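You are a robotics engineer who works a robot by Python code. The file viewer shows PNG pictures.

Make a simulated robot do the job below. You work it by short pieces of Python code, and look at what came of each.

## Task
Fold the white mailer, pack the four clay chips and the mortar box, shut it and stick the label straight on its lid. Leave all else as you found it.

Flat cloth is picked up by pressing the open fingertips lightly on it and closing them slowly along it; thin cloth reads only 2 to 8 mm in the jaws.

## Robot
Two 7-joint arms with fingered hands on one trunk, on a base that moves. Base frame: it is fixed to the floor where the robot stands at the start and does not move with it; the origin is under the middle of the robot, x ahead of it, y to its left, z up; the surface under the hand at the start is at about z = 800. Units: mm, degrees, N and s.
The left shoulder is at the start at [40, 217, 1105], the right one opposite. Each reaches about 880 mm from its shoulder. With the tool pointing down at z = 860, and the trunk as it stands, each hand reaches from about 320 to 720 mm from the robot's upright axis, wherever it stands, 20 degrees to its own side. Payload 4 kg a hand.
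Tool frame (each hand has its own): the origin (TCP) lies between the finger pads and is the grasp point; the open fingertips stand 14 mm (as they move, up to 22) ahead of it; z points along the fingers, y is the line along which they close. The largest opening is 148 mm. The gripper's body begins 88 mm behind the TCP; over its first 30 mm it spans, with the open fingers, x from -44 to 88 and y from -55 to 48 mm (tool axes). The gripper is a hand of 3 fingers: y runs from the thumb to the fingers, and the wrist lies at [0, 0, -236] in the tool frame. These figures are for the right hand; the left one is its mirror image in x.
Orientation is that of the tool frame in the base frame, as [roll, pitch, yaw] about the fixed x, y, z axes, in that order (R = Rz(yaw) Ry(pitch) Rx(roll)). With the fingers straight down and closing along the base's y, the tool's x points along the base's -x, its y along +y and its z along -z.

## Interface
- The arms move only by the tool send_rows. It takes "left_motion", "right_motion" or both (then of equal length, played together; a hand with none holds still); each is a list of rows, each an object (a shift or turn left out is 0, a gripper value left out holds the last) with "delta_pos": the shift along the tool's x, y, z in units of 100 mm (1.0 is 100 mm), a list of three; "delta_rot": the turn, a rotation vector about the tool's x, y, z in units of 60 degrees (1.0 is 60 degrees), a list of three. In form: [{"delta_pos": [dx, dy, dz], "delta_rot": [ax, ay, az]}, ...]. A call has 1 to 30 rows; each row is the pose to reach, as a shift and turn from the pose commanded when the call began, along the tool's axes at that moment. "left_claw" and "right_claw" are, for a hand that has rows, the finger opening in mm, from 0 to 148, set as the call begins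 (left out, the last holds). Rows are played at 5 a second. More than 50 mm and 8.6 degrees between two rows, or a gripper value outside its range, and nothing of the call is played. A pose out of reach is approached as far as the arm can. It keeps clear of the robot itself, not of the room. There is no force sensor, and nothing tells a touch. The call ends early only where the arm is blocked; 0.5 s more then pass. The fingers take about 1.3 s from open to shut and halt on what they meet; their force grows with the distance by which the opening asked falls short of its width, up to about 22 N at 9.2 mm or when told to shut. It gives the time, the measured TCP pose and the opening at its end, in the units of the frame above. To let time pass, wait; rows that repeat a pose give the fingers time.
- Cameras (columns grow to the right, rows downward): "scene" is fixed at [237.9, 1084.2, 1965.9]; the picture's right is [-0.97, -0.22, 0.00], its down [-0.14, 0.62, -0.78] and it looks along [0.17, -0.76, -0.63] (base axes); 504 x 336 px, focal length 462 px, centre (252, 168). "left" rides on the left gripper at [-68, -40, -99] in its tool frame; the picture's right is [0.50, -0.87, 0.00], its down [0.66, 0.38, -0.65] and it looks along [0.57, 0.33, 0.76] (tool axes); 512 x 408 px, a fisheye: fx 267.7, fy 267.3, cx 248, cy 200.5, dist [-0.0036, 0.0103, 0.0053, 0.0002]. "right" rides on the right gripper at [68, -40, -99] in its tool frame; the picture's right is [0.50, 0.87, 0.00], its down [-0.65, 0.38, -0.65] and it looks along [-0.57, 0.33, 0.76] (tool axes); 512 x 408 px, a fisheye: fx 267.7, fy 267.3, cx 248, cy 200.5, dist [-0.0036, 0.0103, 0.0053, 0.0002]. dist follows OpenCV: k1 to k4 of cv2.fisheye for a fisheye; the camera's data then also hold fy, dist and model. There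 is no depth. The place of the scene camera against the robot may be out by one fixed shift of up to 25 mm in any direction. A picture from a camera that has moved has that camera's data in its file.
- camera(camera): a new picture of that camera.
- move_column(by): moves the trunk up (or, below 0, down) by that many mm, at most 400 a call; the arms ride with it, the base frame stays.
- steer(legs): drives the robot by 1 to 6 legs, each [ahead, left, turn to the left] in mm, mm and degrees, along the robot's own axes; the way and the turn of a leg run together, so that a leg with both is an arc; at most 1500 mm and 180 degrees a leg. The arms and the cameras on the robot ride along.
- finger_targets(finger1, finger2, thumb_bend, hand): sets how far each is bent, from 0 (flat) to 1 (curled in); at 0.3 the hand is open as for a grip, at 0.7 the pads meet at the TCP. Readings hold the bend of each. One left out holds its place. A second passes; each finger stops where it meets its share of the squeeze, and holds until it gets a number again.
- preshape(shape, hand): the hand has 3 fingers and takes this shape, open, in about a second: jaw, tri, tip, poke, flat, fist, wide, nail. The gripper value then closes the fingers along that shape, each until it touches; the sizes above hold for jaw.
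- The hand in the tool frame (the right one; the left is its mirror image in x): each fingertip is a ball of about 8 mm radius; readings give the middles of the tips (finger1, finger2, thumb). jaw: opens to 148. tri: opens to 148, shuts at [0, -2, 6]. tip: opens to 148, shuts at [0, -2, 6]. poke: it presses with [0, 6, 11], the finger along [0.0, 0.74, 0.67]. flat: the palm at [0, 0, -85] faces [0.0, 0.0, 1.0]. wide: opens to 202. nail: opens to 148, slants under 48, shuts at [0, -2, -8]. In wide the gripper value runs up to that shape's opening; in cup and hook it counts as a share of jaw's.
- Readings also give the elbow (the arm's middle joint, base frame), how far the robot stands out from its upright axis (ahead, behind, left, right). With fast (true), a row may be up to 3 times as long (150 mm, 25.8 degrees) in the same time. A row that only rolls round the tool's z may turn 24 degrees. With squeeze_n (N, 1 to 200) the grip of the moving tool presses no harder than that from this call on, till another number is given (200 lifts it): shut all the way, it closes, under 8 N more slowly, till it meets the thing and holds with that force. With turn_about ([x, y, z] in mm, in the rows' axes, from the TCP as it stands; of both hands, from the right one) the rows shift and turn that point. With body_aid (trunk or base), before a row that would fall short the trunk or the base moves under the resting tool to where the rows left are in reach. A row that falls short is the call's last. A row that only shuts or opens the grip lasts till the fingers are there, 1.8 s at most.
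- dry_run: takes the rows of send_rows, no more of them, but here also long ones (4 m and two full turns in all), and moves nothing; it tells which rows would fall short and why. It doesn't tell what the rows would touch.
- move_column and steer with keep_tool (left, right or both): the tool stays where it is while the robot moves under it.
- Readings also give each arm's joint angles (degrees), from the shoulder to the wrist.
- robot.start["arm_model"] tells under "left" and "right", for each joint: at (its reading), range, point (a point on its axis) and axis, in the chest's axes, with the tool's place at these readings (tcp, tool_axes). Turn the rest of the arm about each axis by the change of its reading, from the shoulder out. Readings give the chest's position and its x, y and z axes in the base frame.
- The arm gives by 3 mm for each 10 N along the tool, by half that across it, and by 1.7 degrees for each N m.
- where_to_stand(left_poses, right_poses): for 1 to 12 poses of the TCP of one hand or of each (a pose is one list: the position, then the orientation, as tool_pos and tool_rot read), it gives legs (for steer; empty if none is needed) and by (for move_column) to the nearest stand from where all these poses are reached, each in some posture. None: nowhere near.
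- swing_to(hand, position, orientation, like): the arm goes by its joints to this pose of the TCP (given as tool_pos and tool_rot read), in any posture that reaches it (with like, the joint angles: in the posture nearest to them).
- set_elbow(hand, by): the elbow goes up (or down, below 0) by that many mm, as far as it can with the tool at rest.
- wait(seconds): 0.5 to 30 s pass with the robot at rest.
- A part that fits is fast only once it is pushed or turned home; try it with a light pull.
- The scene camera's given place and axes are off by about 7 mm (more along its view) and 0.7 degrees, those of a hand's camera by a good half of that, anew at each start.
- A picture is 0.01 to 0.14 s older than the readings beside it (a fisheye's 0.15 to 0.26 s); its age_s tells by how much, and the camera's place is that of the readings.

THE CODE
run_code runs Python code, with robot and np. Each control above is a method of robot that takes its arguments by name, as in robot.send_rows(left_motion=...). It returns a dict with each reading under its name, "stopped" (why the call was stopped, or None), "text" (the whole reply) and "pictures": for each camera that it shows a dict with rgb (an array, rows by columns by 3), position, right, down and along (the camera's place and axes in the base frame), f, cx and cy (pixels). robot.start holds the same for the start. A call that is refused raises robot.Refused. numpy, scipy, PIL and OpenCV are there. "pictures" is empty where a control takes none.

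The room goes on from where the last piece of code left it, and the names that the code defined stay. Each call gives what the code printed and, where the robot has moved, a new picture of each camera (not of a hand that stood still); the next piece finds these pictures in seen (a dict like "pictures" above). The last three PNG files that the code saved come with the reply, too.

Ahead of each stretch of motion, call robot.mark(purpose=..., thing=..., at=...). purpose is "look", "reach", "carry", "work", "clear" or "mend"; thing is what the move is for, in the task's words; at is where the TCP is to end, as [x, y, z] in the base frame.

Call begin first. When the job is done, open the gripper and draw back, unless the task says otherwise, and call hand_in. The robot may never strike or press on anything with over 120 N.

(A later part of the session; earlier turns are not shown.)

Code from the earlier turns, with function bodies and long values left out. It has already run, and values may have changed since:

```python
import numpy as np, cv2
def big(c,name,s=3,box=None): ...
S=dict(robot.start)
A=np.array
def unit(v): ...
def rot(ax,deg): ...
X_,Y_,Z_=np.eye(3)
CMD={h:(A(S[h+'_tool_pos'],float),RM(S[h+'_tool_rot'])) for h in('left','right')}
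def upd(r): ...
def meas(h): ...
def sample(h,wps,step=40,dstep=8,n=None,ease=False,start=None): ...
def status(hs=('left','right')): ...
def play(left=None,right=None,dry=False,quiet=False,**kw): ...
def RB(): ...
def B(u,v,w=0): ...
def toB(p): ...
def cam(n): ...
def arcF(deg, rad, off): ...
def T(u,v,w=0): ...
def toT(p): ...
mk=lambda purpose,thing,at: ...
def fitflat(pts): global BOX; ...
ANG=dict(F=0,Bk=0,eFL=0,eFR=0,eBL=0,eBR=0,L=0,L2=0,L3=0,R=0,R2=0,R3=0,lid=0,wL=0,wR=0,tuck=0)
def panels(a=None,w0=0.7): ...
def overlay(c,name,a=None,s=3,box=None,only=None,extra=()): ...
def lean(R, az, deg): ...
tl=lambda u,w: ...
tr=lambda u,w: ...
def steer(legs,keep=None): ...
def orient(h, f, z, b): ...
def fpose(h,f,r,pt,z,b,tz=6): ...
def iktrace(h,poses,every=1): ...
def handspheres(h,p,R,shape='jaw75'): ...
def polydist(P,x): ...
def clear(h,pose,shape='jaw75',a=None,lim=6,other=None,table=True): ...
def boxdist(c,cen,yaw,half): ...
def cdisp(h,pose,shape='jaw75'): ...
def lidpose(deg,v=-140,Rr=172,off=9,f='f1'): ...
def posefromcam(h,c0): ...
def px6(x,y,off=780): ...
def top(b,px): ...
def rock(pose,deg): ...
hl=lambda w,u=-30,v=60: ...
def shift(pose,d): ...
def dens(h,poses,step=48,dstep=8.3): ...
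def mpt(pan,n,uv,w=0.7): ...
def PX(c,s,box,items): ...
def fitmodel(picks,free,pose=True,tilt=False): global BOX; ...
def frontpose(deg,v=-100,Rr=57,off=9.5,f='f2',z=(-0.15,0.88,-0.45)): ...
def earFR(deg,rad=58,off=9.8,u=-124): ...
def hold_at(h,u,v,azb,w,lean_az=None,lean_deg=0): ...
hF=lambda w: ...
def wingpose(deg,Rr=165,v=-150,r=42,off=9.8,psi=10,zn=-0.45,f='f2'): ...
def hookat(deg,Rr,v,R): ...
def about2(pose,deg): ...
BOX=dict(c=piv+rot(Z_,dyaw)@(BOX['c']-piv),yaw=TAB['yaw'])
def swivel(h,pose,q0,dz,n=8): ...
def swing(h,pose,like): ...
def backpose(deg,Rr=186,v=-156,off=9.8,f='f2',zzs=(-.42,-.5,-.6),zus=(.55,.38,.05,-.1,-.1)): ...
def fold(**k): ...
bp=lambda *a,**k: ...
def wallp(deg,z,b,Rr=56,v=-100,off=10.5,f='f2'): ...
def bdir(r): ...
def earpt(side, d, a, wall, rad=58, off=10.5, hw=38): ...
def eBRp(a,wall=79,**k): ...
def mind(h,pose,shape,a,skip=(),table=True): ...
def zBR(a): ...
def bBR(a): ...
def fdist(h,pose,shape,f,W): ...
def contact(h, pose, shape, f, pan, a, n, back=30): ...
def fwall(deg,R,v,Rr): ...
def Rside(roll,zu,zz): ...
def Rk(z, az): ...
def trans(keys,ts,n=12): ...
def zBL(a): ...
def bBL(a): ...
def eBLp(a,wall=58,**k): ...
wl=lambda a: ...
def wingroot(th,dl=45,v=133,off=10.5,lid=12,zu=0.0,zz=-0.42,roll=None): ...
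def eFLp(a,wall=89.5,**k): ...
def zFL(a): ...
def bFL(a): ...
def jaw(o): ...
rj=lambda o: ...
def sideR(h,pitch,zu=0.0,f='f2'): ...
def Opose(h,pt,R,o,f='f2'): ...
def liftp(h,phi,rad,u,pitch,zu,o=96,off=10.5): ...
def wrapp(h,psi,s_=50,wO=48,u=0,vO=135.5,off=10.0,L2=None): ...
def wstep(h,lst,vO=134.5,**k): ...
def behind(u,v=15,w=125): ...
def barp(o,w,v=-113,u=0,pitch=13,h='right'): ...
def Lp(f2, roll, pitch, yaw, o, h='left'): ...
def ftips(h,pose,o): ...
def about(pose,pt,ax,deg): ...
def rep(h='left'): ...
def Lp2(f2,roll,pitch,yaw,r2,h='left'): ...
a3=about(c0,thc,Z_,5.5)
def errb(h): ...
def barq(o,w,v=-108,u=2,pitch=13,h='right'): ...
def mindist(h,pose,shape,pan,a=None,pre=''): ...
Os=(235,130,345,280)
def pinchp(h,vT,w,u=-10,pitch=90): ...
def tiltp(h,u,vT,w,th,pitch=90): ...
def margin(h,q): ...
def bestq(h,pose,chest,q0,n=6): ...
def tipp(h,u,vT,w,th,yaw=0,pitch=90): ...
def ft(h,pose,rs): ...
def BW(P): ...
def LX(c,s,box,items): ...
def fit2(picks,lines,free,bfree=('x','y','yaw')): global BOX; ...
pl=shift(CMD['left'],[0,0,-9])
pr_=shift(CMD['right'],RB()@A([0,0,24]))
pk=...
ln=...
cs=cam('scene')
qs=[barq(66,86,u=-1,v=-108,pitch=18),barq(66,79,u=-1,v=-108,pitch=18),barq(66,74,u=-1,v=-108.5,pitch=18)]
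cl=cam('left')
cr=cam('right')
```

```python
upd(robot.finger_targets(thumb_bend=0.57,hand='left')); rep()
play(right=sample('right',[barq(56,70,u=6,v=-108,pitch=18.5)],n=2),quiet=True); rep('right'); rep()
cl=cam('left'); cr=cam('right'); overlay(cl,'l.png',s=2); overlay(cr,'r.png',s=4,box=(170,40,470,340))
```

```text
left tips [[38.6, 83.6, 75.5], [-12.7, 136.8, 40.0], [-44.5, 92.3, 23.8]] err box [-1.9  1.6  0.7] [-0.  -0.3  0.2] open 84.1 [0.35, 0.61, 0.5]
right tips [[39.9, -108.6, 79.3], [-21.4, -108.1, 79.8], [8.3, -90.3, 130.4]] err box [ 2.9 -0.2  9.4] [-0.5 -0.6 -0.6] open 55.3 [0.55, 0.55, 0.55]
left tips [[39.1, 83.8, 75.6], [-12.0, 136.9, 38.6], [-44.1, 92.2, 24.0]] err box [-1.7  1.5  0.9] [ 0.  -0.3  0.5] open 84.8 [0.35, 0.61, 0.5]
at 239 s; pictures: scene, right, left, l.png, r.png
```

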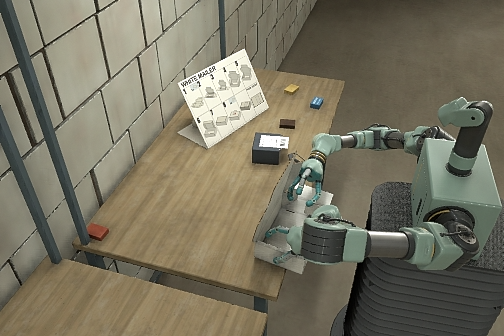

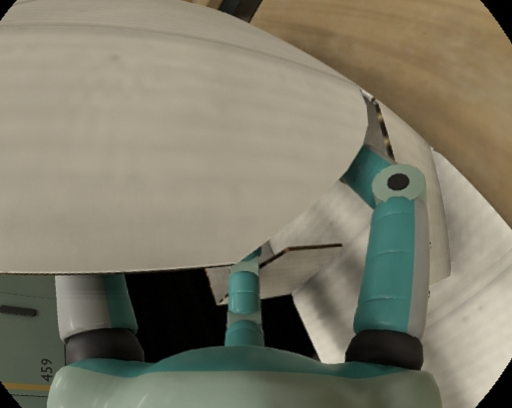

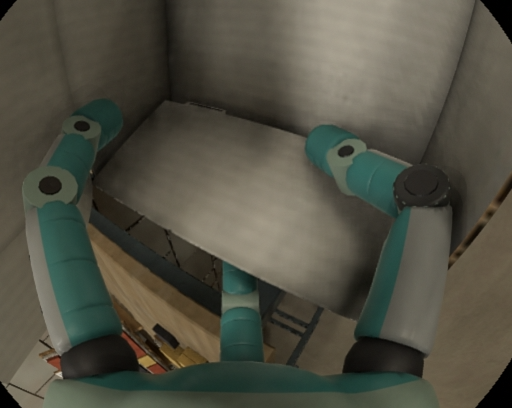

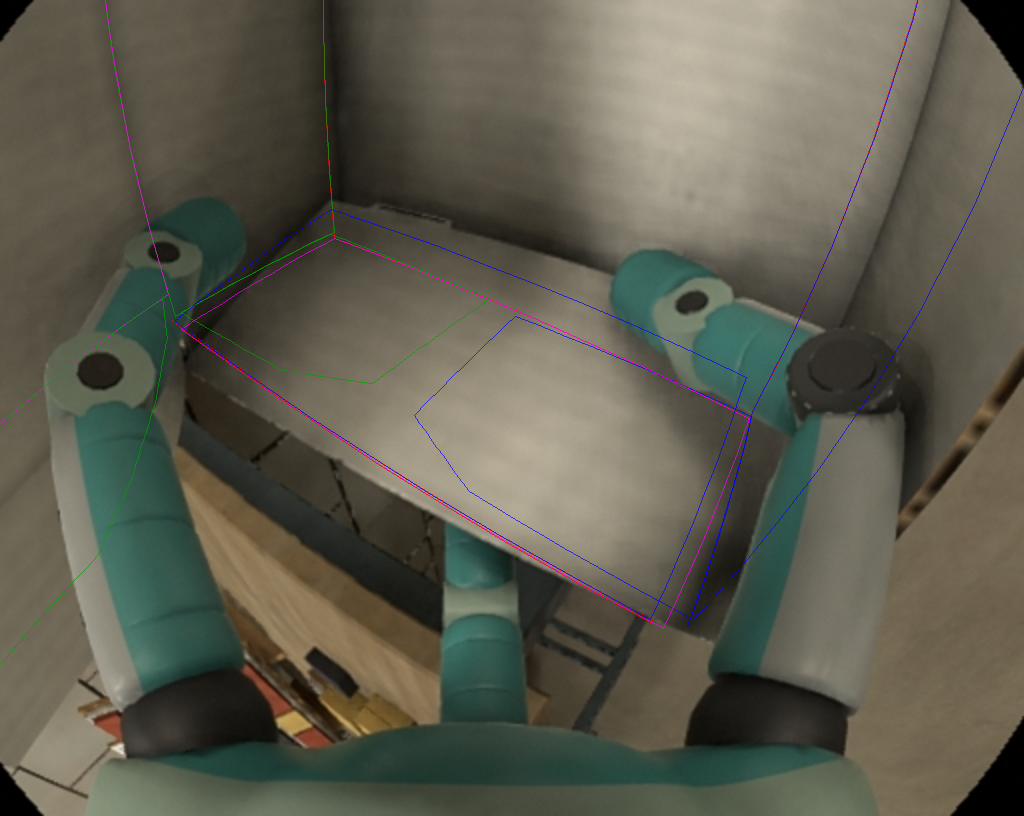

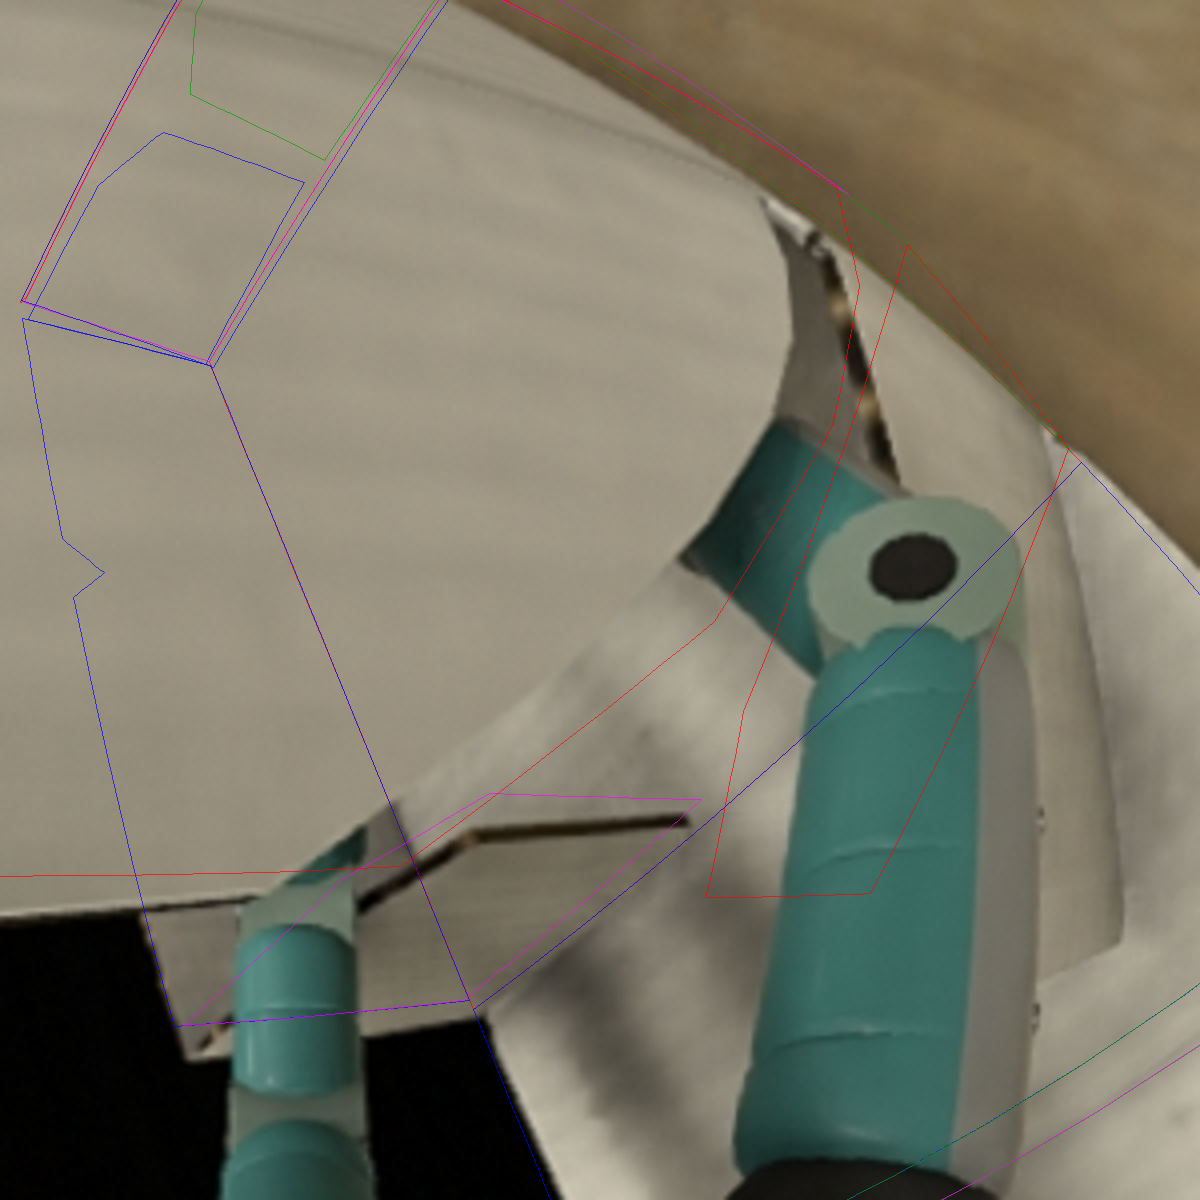

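```python
pk=PX(cl,2,(0,0),[('L3',(75.3,275.5),(331,200))])+PX(cr,4,(170,40),[('base',(82,-124),(1048,432)),('base',(-82,-124),(485,1016)),('F',(-154,-122.5),(188,1061)),('Bk',(154.5,-122.5),(815,238)),('eFR',(-84,-199.5),(690,822)),('eFR',(-136,-199.5),(468,838)),('eBR',(84,-199.5),(1122,940))])
ln=LX(cl,2,(0,0),[('base',(82,0),(82,100),[(338,180),(335,20)]),('base',(-82,0),(-82,100),[(848,310),(905,170),(948,10)]),('F',(-154,20),(-154,100),[(902,528),(960,455),(1020,365)]),('Bk',(154.5,0),(154.5,100),[(140,150),(122,20)]),('L3',(-70,204.3),(70,204.3),[(250,410),(440,518),(700,637)]),('L3',(-70,275.5),(70,275.5),[(480,236),(600,268)])])
ANG.update(Bk=90,eBR=40,F=84)
fit2(pk,ln,['F','Bk','L','L2','L3','eFR','eBR'],('x','y','yaw','roll','tilt'))
cs=cam('scene'); overlay(cs,'s.png',s=8,box=Os); overlay(cl,'l.png',s=2); rep(); rep('right')
```

```text
c [337.9  15.8] T [-257.8   20. ] {'yaw': -10.0, 'roll': -0.3, 'tilt': 2.7} {'F': 84.3, 'Bk': 90.3, 'L': 83.8, 'L2': 61.1, 'L3': 97.4, 'eFR': 86.5, 'eBR': 32.8}
res [0.  0.5 1.9 1.2 0.5 1.8 2.  1.2] [ 3.5 -0.9  1.1 -0.3  0.7 -1.1 -0.5  0.5 -0.2 -3.5 -0.6 -0.6  1.1 -0.6  0.6]
left tips [[50.4, 81.3, 75.6], [2.4, 137.1, 38.6], [-32.2, 94.2, 24.0]] err box [-1.6  1.6  0.9] [ 0.  -0.3  0.5] open 84.8 [0.35, 0.61, 0.5]
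right tips [[40.6, -110.9, 79.3], [-20.5, -106.9, 79.8], [10.1, -90.8, 130.4]] err box [ 2.8 -0.4  9.4] [-0.5 -0.6 -0.6] open 55.3 [0.55, 0.55, 0.55]
at 239 s; pictures: s.png, l.png
```

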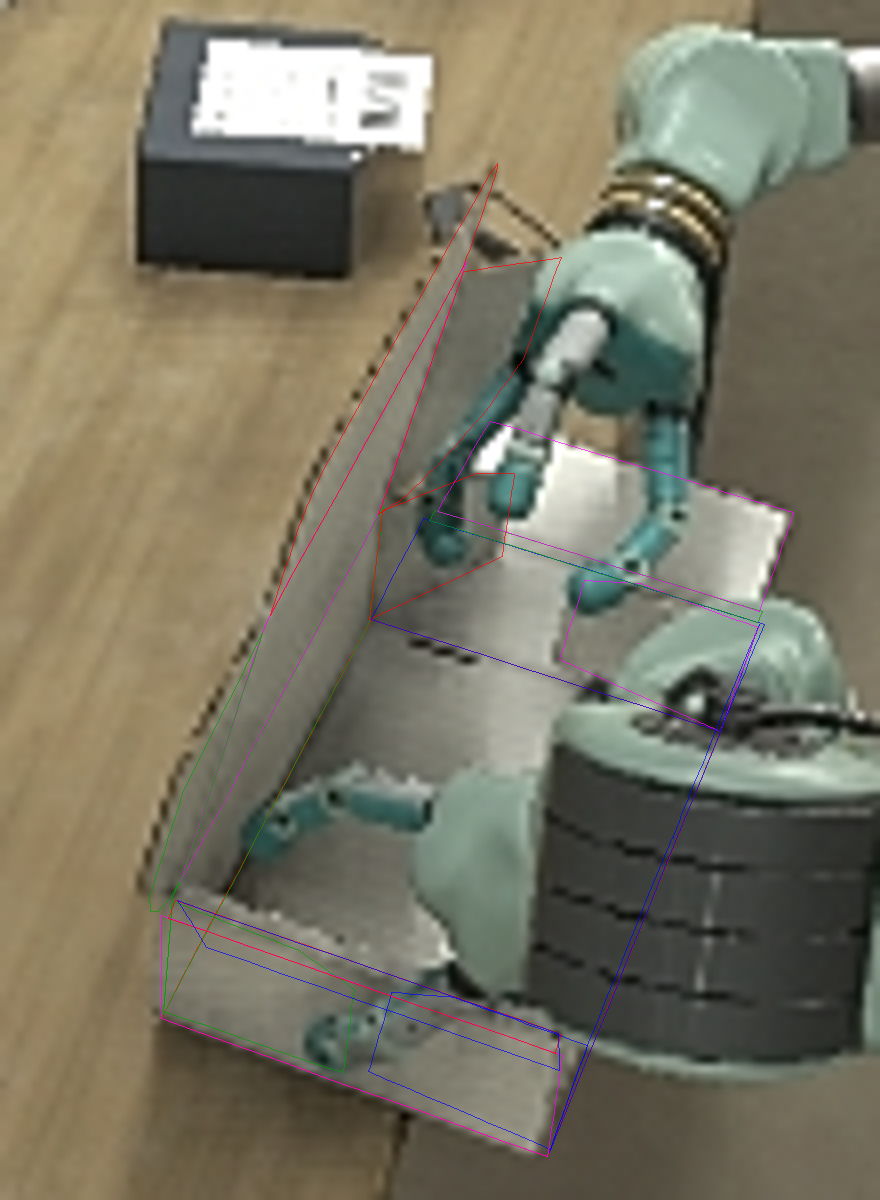

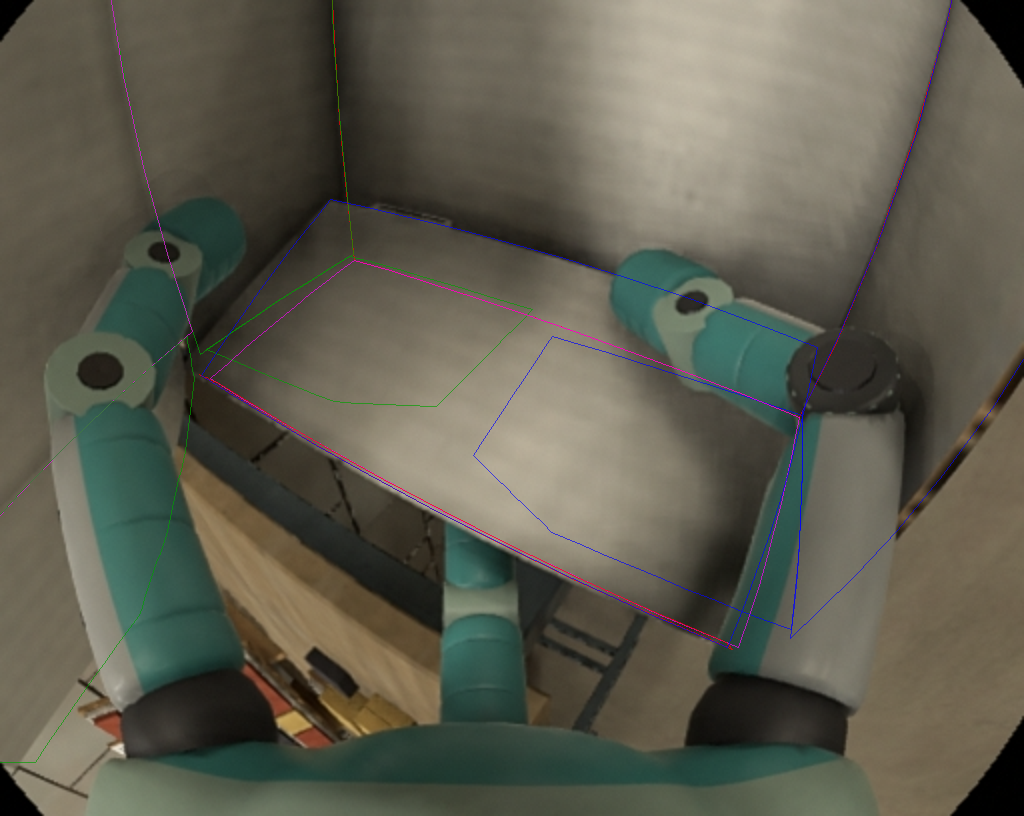

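```python
BOX.update(roll=0,tilt=0)
c=CMD['left']; print(toB(c[0]+c[1]@(Z_*6)))
mk('work','white mailer: pinch the left wall',tipp('left',8,120,37,30)[0])
play(left=sample('left',[tipp('left',8,120,37,30)],n=3),left_claw=6,quiet=True); rep(); rep('right')
# keeper pose in the box frame, from the earlier hold
Rb0=rot(Z_,-8.3); c0_=A([341.7,11.5,800.]); KP=((a3[0]-c0_)@Rb0,Rb0.T@a3[1]); print(KP)
cl=cam('left'); cr=cam('right'); ANG.update(L=90,L2=65,L3=113); overlay(cl,'l.png',s=3)
```

```text
[ -1.  114.3  41. ]
left tips [[38.4, 99.5, 57.5], [11.3, 134.6, 38.7], [-5.6, 112.0, 30.3]] err box [-0.1  1.2  2.2] [-0.1 -0.2  0.1] open 22.7 [0.52, 0.66, 0.66]
right tips [[42.5, -111.5, 77.9], [-18.9, -106.8, 79.3], [10.9, -90.9, 130.2]] err box [ 3.5 -0.4  9.2] [-0.4 -0.4 -0.7] open 54.8 [0.54, 0.56, 0.55]
(array([-33.3, -89.4,   5.9]), array([[ 0.9, -0.4, -0.1],
       [-0.4, -0.9, -0. ],
       [-0.1,  0.1, -1. ]]))
at 240 s; pictures: scene, left, l.png
```

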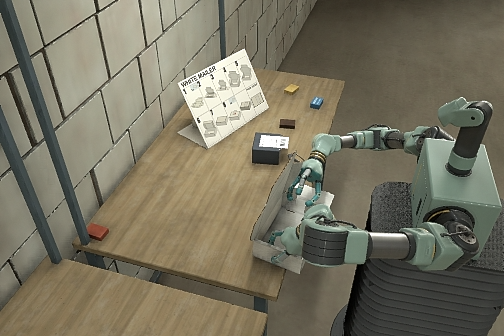

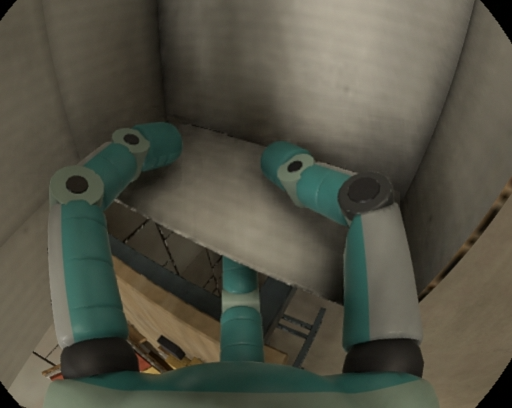

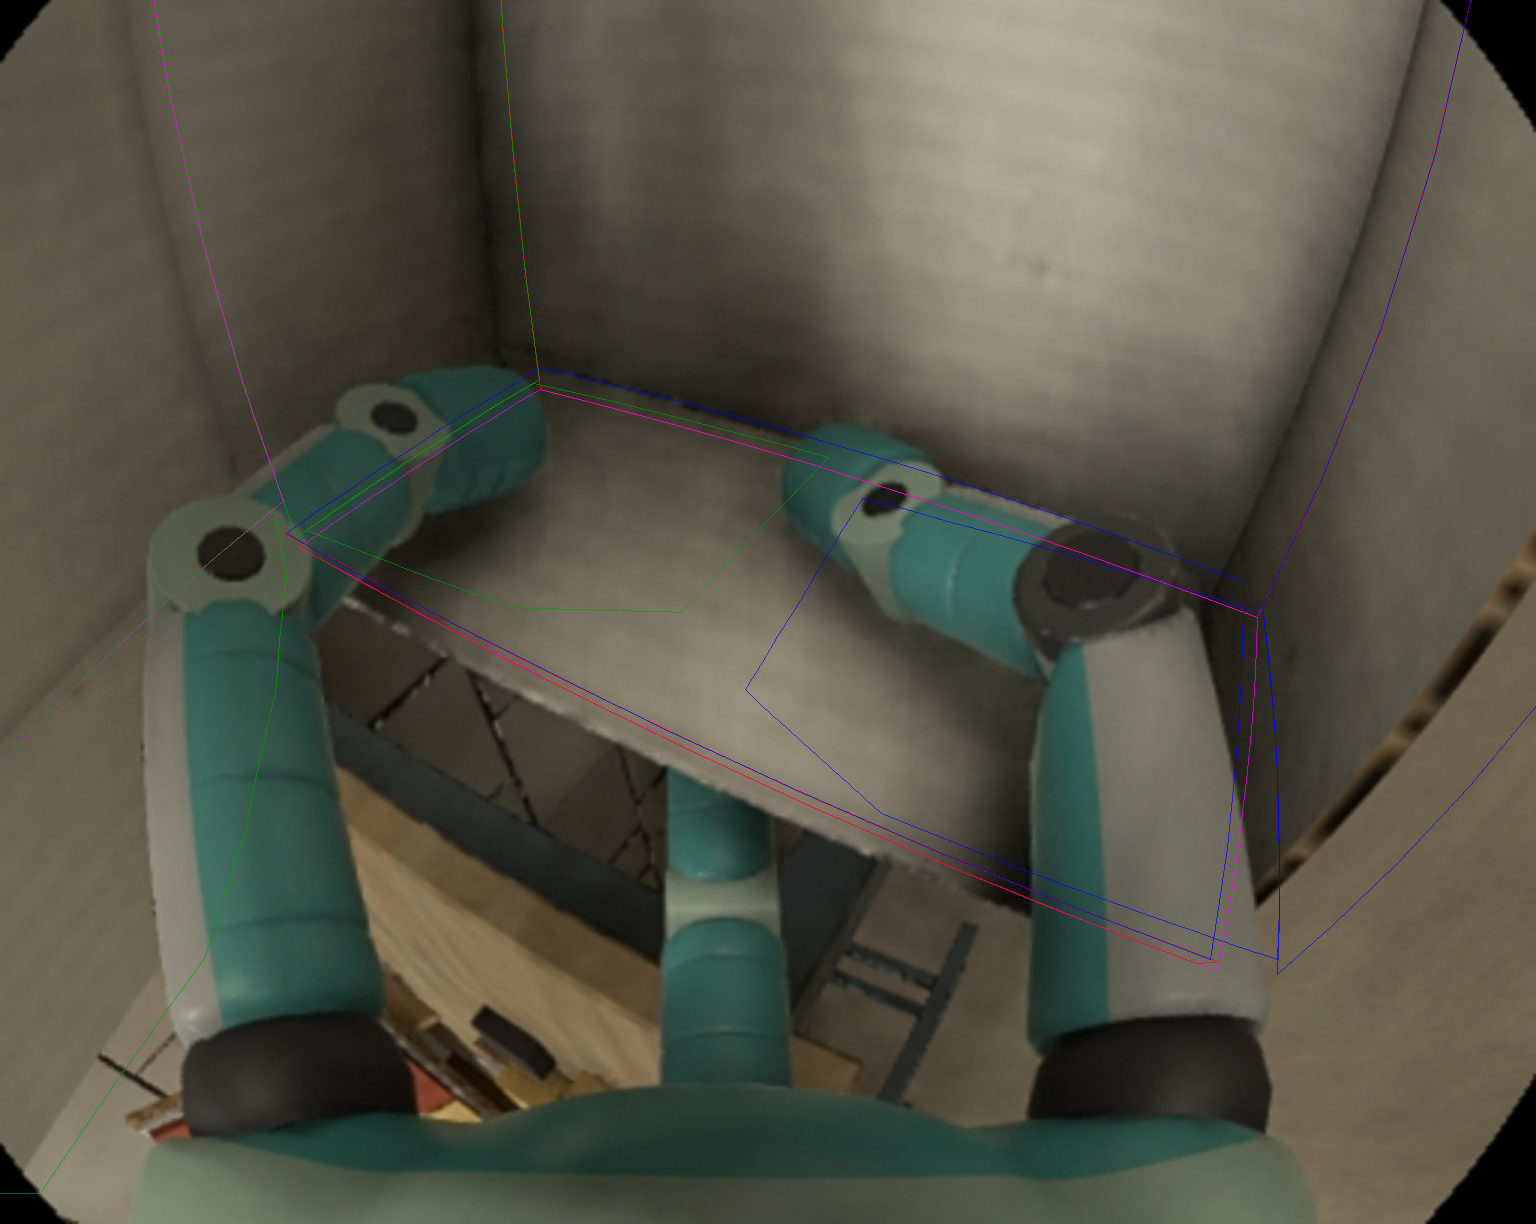

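```python
ANG.update(lid=11,F=84.3,Bk=90)
def fromB(P): return (B(*P[0]),RB()@P[1])
K1=fromB((KP[0]+A([1,0,0]),KP[1]))
thK=K1[0]+K1[1]@A([0,-82,6.])
K0=about(about(K1,thK,Z_,-6),thK,RB()@X_,-5)
c0=CMD['right']
w1=shift(c0,RB()@A([-22,-4,20])); w2=shift(c0,RB()@A([-60,-4,30]))
top=shift(K0,RB()@A([-14,0,108])); top2=shift(K0,RB()@A([-3,0,70]))
pa_=sample('right',[w1,w2],n=3); pb_=sample('right',[top],start=w2); pc_=sample('right',[top2,shift(K0,[0,0,20])],start=top,n=3)
othL=handspheres('left',*meas('left'),jaw(20))
for p in pa_: print('a',np.round(toB(p[0])),clear('right',p,jaw(56),lim=6,other=othL))
for p in pb_: print('b',np.round(toB(p[0])),clear('right',p,jaw(56),lim=6,other=othL))
for p in [top]+pc_: print('c',np.round(toB(p[0])),clear('right',p,'jaw148',lim=6,other=othL))
print(ftips('right',K0,148),ftips('right',K1,148)); play(right=pa_+pb_+pc_+[K0],dry=True)
```

```text
a [ -10. -111.  104.] f22/eFR:5
a [ -31. -112.  113.] 
a [ -53. -112.  119.] 
b [ -53. -110.  119.] cam/wR:6
b [ -53. -107.  119.] cam/wR:0
b [ -53. -105.  119.] cam/wR:0
b [ -53. -102.  119.] cam/wR:1
b [ -53. -100.  119.] cam/wR:1
b [-54. -97. 119.] cam/wR:-0
b [-54. -94. 120.] cam/wR:-2 cam/lid:4 cam/tuck:6
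b [-54. -92. 120.] cam/lid:-2 cam/wR:-2 cam/tuck:-2
b [-54. -89. 120.] cam/lid:-6 cam/tuck:-6 cam/wR:-1
b [-54. -87. 120.] cam/lid:-9 cam/tuck:-8
b [-54. -84. 120.] cam/lid:-13 cam/tuck:-6
c [-54. -84. 120.] cam/lid:-13 cam/tuck:-6
c [-46. -84.  91.] cam/lid:-16 wrist/tuck:6
c [-42. -84.  62.] cam/lid:-14 wrist/tuck:-3
c [-40. -84.  32.] wrist/tuck:-11 cam/lid:-10 thtip/base:4 f21/F:5
{'f1': array([  -2.4, -156.6,    6.4]), 'f2': array([-121.4,  -81.3,   17.6]), 'th': array([  1.6, -15.9,  -5.9])} {'f1': array([  12.4, -156.8,   -5.9]), 'f2': array([-113.7,  -95.6,   11.7]), 'th': array([  1.7, -15.9,  -5.9])}
every row is in reach
right fingertips at the last pose, as now bent (base frame): [[296.0, -94.0, 807.0], [251.0, -52.0, 812.0], [308.0, -32.0, 802.0]]
at 240 s; pictures: scene
```

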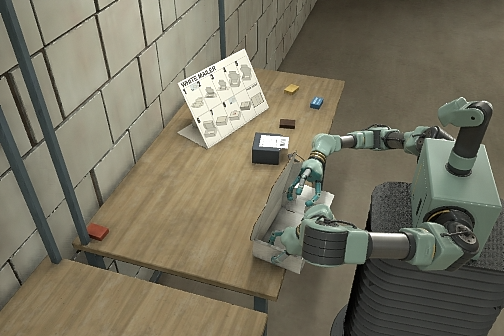

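```python
K1=fromB((KP[0]+A([1,0,0]),KP[1])); thK=K1[0]+K1[1]@A([0,-82,6.]); f1K=K1[0]+K1[1]@A([71,41,6.])
K1=about(K1,thK+A([0,0,13.]),unit(thK-f1K),-10); thK=K1[0]+K1[1]@A([0,-82,6.])
K0=about(about(K1,thK,Z_,-6),thK,RB()@X_,-5)
w2=shift(c0,RB()@A([-70,-6,30]))
top=shift(K0,RB()@A([-24,0,116])); top2=shift(K0,RB()@A([-12,0,66]))
pa_=sample('right',[w1,w2],n=3); pb_=sample('right',[top],start=w2); pc_=sample('right',[top2,shift(K0,[0,0,20])],start=top,n=3)
for p in pb_: print('b',np.round(toB(p[0])),clear('right',p,jaw(56),lim=6,other=othL))
for p in [top]+pc_+[shift(K1,[0,0,13])]: print('c',np.round(toB(p[0])),clear('right',p,'jaw148',lim=6,other=othL))
print(clear('right',shift(fromB(KP),[0,0,13]),'jaw148',a=dict(F=87,lid=0)))
print(clear('right',shift(K1,[0,0,13]),'jaw148',a=dict(F=87,lid=0)))
print(ftips('right',K0,148),ftips('right',K1,148)); play(right=pa_+pb_+pc_+[K0],dry=True); iktrace('right',[top,K0,K1])
```

```text
b [ -63. -112.  119.] 
b [ -63. -109.  119.] 
b [ -63. -106.  119.] 
b [ -63. -104.  120.] 
b [ -63. -101.  120.] 
b [-63. -98. 120.] 
b [-63. -95. 120.] 
b [-63. -93. 120.] 
b [-63. -90. 121.] 
b [-63. -87. 121.] 
b [-63. -84. 121.] 
c [-63. -84. 121.] 
c [-55. -84.  89.] 
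c [-47. -84.  57.] 
c [-39. -84.  25.] f20/F:1 thtip/base:4 cam/lid:5
c [-32. -89.  12.] f20/F:-8 thtip/base:-3 f1tip/R:-3 thtip/table:-0 f1tip/table:-0 cam/lid:1 f21/F:2 th2/base:2 f12/R:2 th2/table:5 f12/table:5 f10/eFR:5
cam/lid:-6 f21/F:-3 thtip/base:-3 f1tip/R:-3 f20/F:-1 thtip/table:-0 f1tip/table:-0 th2/base:2 f12/R:2 th2/table:5 f12/table:5
f20/F:-7 thtip/base:-3 f1tip/R:-3 thtip/table:-0 f1tip/table:-0 th2/base:2 f12/R:2 f21/F:4 th2/table:5 f12/table:5 f10/eFR:5
{'f1': array([  -0.2, -156.4,    6.6]), 'f2': array([-120.4,  -82.9,   -3.5]), 'th': array([  3.9, -15.7,  -5.7])} {'f1': array([  14.7, -156.6,   -5.7]), 'f2': array([-112.6,  -95.5,   -9.4]), 'th': array([  3.9, -15.8,  -5.7])}
every row is in reach
right fingertips at the last pose, as now bent (base frame): [[298.0, -94.0, 804.0], [252.0, -53.0, 799.0], [310.0, -33.0, 798.0]]
0 e0.1 [  94.5   21.8  -85.4  117.7 -125.8  122.6    5.5] elb [ 259.3 -313.7 1135. ] wr [-69.9 -63.9 355.7]
1 e0.0 [  82.6   22.3  -93.3  112.8 -136.2  112.8    5.6] elb [ 256.7 -316.7 1058.5] wr [-46.1 -63.8 239.7]
2 e0.0 [  80.7   26.6  -91.7  114.3 -135.6  107.    -0.2] elb [ 246.  -342.4 1049. ] wr [-38.5 -89.9 234.5]
at 240 s; pictures: scene
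```

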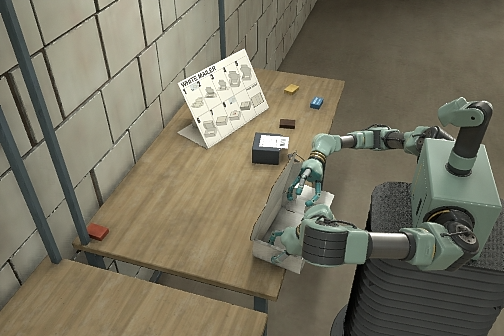

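```python
du=RB()@A([-3,0,0]); K1=shift(K1,du); K0=shift(K0,du); thK=thK+du
pc_=sample('right',[shift(top2,du),shift(K0,RB()@A([-4,0,26]))],start=top,n=3)
mk('reach','white mailer: hold its floor down',K1[0])
play(right=pa_+pb_,quiet=True); rep('right'); rep()
play(right=pc_,right_claw=148,quiet=True); rep('right'); rep()
cl=cam('left'); cr=cam('right'); overlay(cl,'l.png',s=2); overlay(cr,'r.png',s=2)
```

```text
right tips [[-44.0, -114.2, 122.3], [-96.5, -80.0, 117.5], [-40.8, -52.4, 118.1]] err box [2.5 2.1 4.6] [ 1.1 -1.5 -1.5] open 55.7 [0.55, 0.55, 0.55]
left tips [[9.0, 121.3, 42.8], [7.7, 140.5, 32.2], [-0.1, 120.7, 34.6]] err box [ 0.3  5.4 -1.8] [-0.  -0.3  0.6] open 13.0 [0.73, 0.65, 0.67]
right tips [[-4.9, -161.2, 45.0], [-119.3, -76.4, 30.9], [8.4, -19.3, 46.7]] err box [ 6.5 -0.2 15.6] [ 5.7 -4.9 -4.3] open 144.9 [0.28, 0.3, 0.31]
left tips [[10.6, 131.6, 44.2], [15.3, 159.5, 33.2], [0.8, 129.4, 36.4]] err box [ 0.2 12.4 -1.8] [ 0.9 -1.4  1.9] open 12.6 [0.73, 0.58, 0.68]
at 245 s; pictures: scene, right, left, l.png, r.png
```

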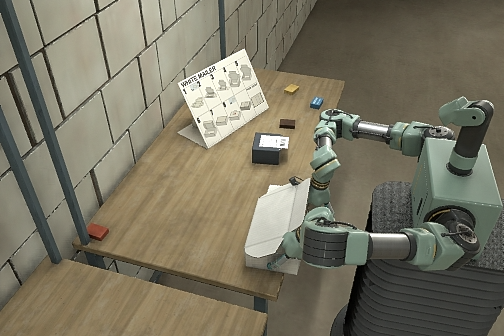

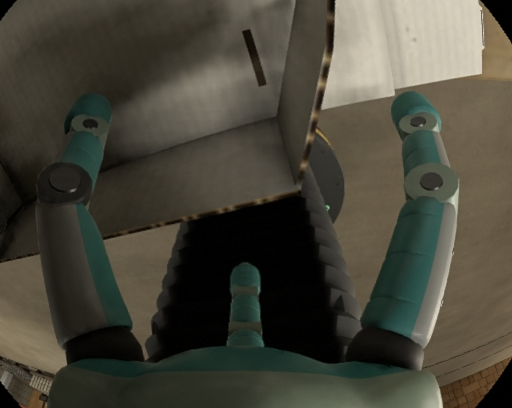

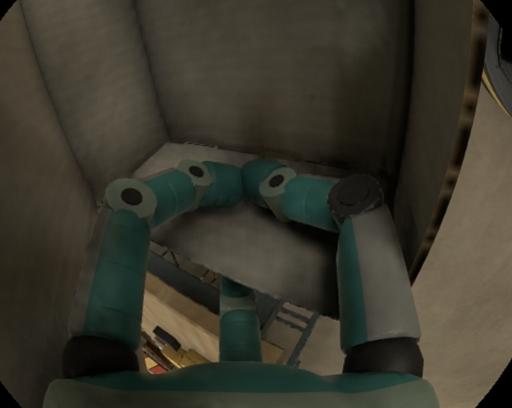

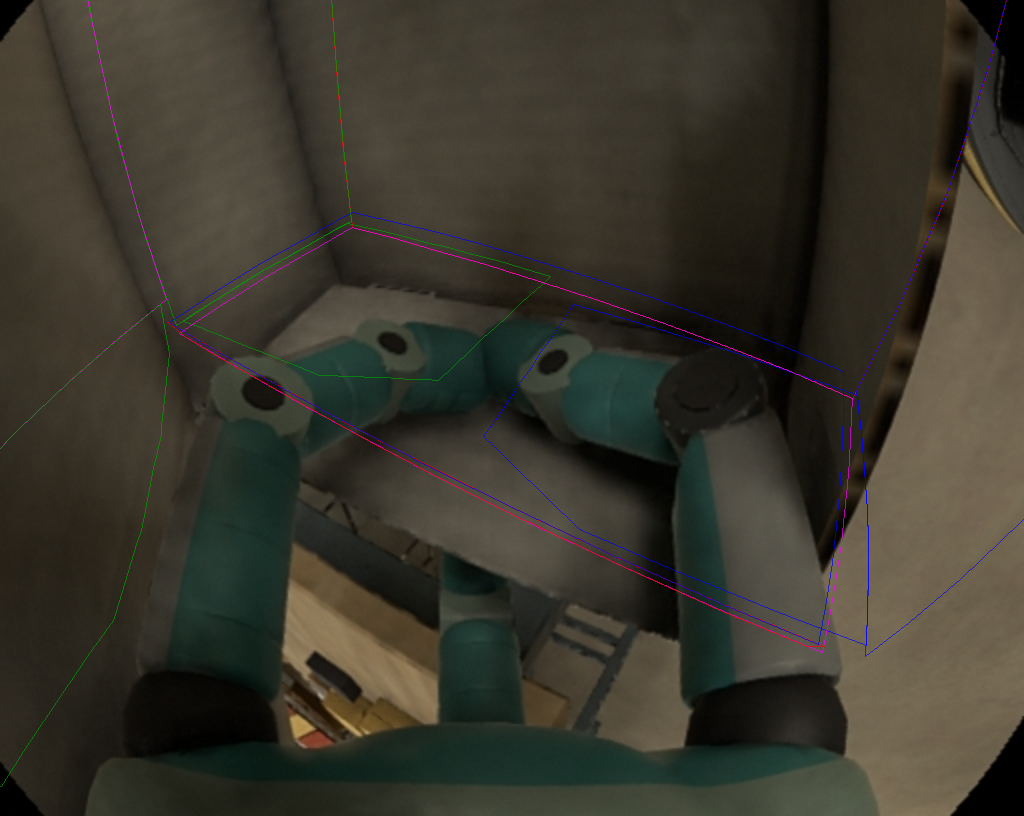

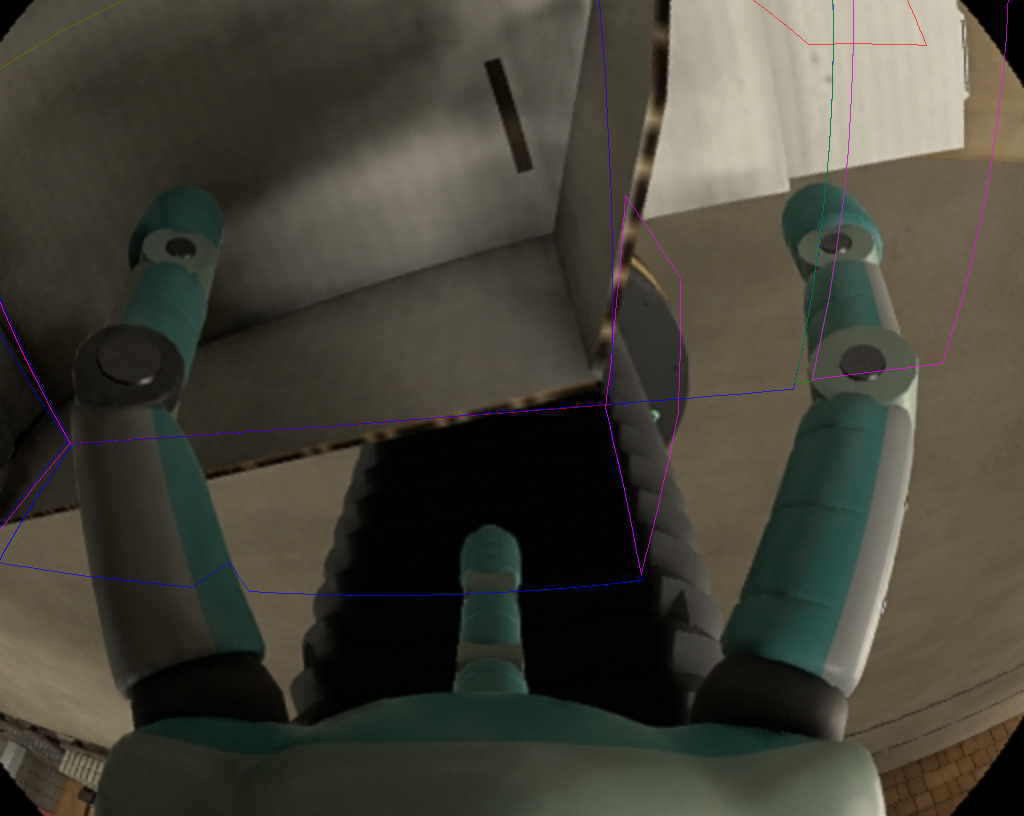

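```python
cs=cam('scene'); big(cs,'s.png',10,box=(235,150,345,285)); print(S['stopped'],S['text'][:200]); status()
```

```text
None t: 244.8
left_tool_pos: [366.0, 145.3, 840.4]
left_tool_rot: [151.7, 14.3, 108.1]
left_opening: 12.6
left_shape: jaw
left_bend: [0.73, 0.58, 0.68]
left_fingertips: [[-4.1, 5.2, -0.5], [20.3, 18.0, 12.
left pos [366.  145.3 840.4] err [ 2.4 12.2 -1.8] angerr 2.6 open 12.6 bend [0.73, 0.58, 0.68] q [111.4, 29.0, -132.3, 128.4, -150.6, 68.7, -62.2] elb [225.8, 384.0, 1210.3]
right pos [284.3 -60.8 846.7] err [ 6.4 -1.4 15.6] angerr 8.7 open 144.9 bend [0.28, 0.3, 0.31] q [80.2, 25.4, -82.7, 121.5, -144.5, 122.0, 8.5] elb [251.6, -336.3, 1051.6]
at 245 s; pictures: s.png
```

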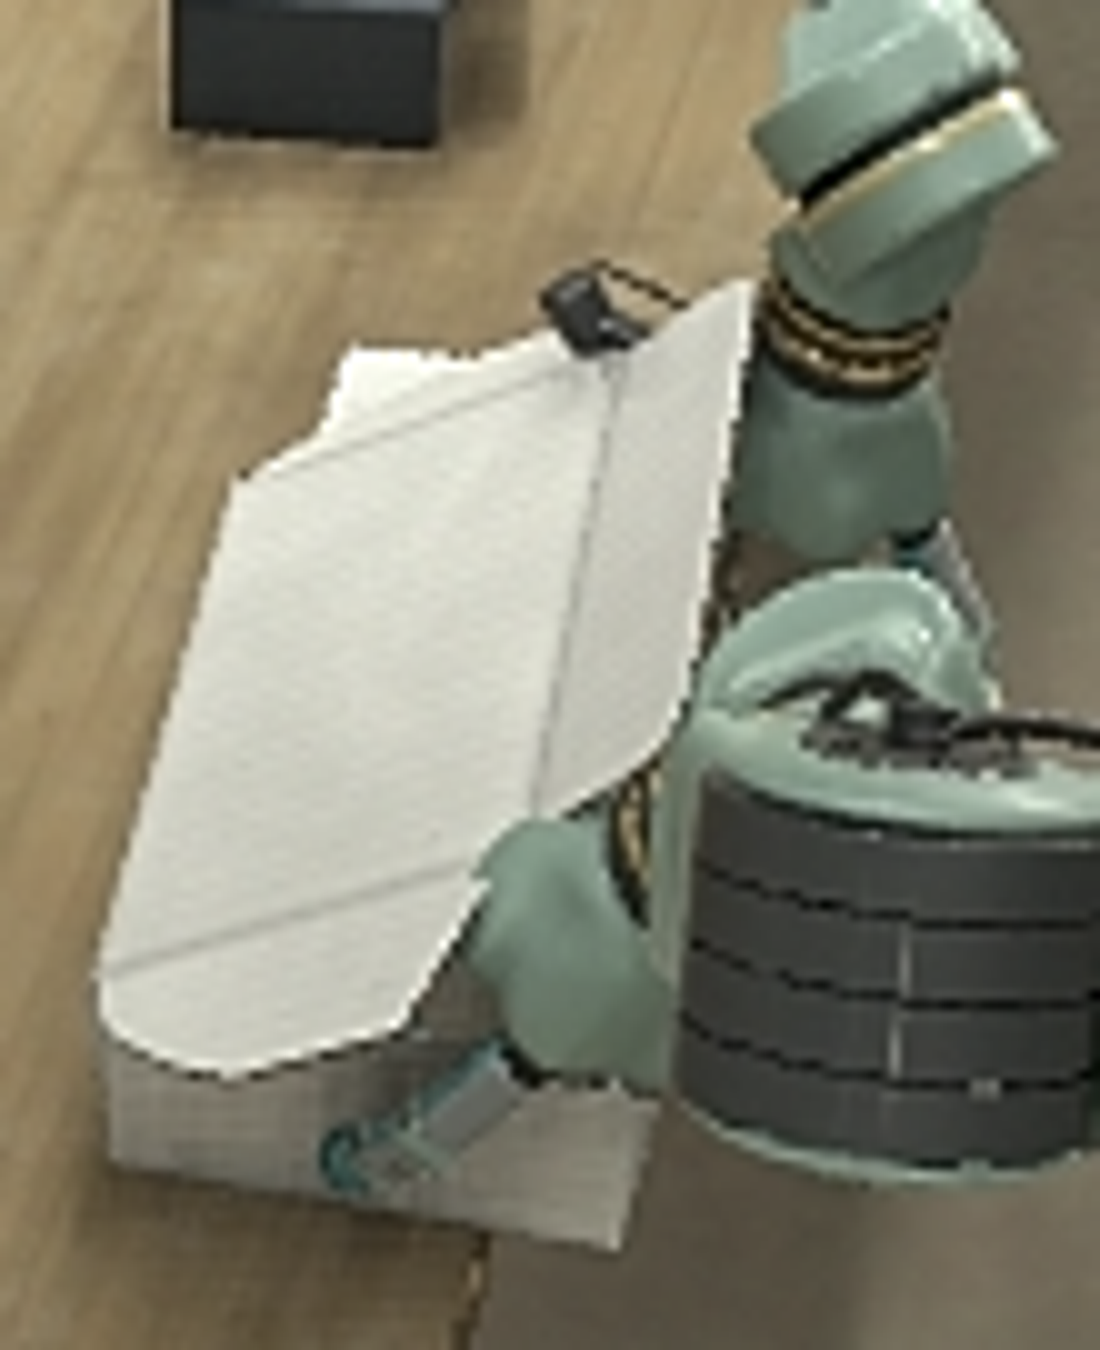

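```python
mk('mend','white mailer: free the lid',shift(top,RB()@A([0,-40,0]))[0])
ps=[shift(pc_[1],RB()@A([0,-6,0])),shift(pc_[0],RB()@A([0,-18,0])),shift(top,RB()@A([0,-36,0]))]
play(right=dens('right',ps),quiet=True); rep('right'); rep()
cs=cam('scene'); big(cs,'s.png',10,box=(235,140,345,285))
```

```text
right tips [[-26.2, -191.9, 123.1], [-145.8, -117.8, 111.2], [-20.7, -51.6, 110.6]] err box [-1.6  1.2 -0. ] [ 0.  -0.4 -0.4] open 147.8 [0.3, 0.3, 0.3]
left tips [[6.3, 115.3, 45.9], [12.2, 133.8, 37.0], [-1.3, 116.8, 37.2]] err box [-1.1  0.9  0.4] [-0.1 -0.2  0.1] open 12.7 [0.73, 0.66, 0.67]
at 246 s; pictures: scene, right, left, s.png
```

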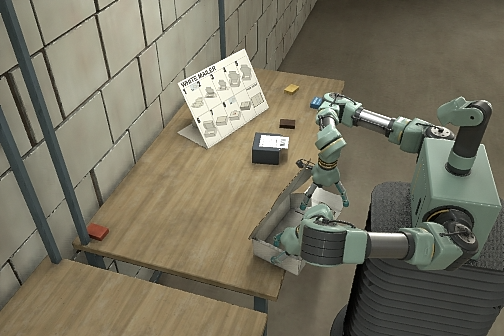

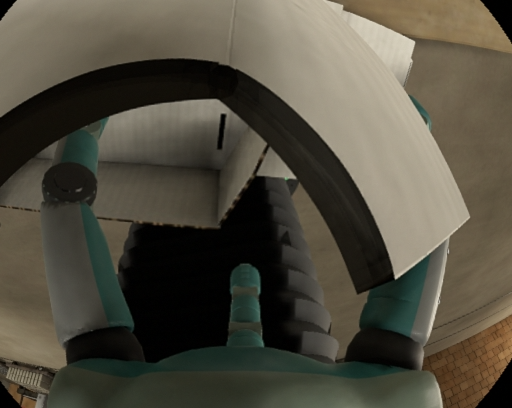

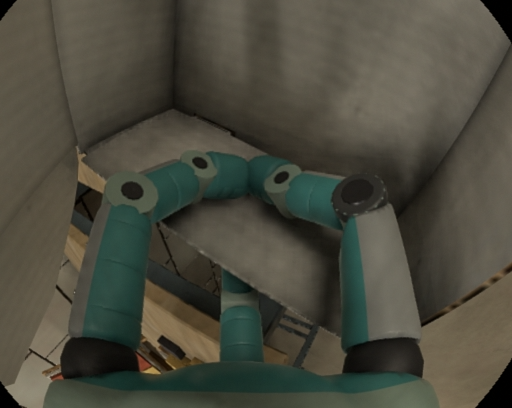

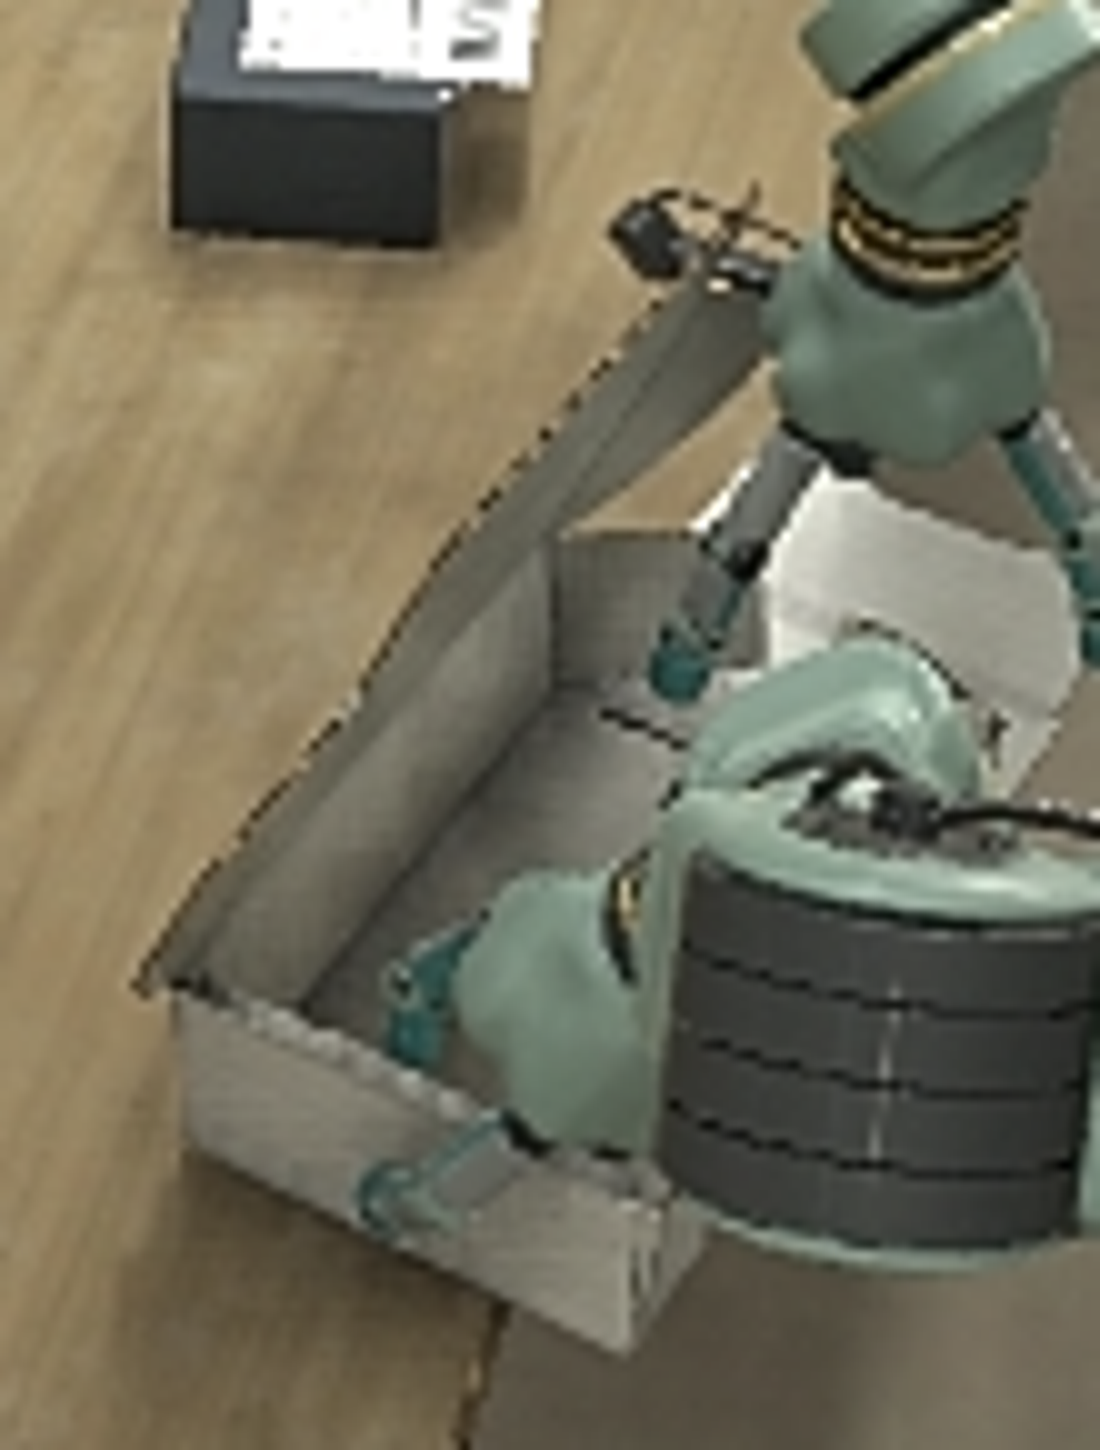

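```python
cl=cam('left'); cr=cam('right')
O5=(235,140)
BOX['yaw']=-22; BOX['c']=A([322.,12,800])
pk=PX(cs,10,O5,[('base',(82,125),(190,1148)),('base',(-82,125),(628,1355)),('base',(82,-122.5),(553,680)),('Bk',(154.5,-122.5),(553,535)),('L',(82,197.5),(172,990))])+PX(cr,1,(0,0),[('base',(-82,-122.5),(219,170)),('F',(-154,-122.5),(220,228)),('lid',(312,-114),(226,80)),('wR',(284,-180),(377,285))])+PX(cl,1,(0,0),[('L3',(75.3,275.5),(174,109))])
ln=LX(cl,1,(0,0),[('base',(82,0),(82,100),[(175,90),(180,10)]),('base',(-82,0),(-82,100),[(402,215),(450,150),(505,50)]),('F',(-154,20),(-154,100),[(425,322),(470,293),(505,272)]),('Bk',(154.5,0),(154.5,100),[(72,130),(57,10)]),('L3',(-70,204.3),(70,204.3),[(170,235),(300,312)])])
ANG.update(lid=20,wR=30,F=84,Bk=88)
fit2(pk,ln,['F','Bk','L','L2','L3','lid','wR'],('x','y','yaw','roll','tilt'))
overlay(cs,'s.png',s=10,box=(235,140,345,285)); overlay(cl,'l.png',s=2); overlay(cr,'r.png',s=2); print('lens',toB(cr['position']),np.round(toB(BW(panels()['wR'][0])),0).tolist())
```

```text
c [316.4  23.3] T [-279.8   25.7] {'yaw': -21.5, 'roll': -1.8, 'tilt': 4.4} {'F': 79.1, 'Bk': 64.4, 'L': 76.0, 'L2': 55.4, 'L3': 120.2, 'lid': 40.1, 'wR': 49.3}
res [ 2.6  5.   4.8  1.3  6.2  1.3  7.3  0.  54.   1. ] [ 0.8 -0.3 -1.3  0.2  5.  -1.5  0.9 -1.  -1.1 -9.   1.6 -5.6]
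lens [  56.9 -107.2  224.3] [[107.0, -112.0, 78.0], [96.0, -121.0, 77.0], [78.0, -133.0, 86.0], [57.0, -145.0, 103.0], [39.0, -153.0, 124.0], [18.0, -151.0, 183.0], [59.0, -107.0, 219.0]]
at 246 s; pictures: s.png, l.png, r.png
```

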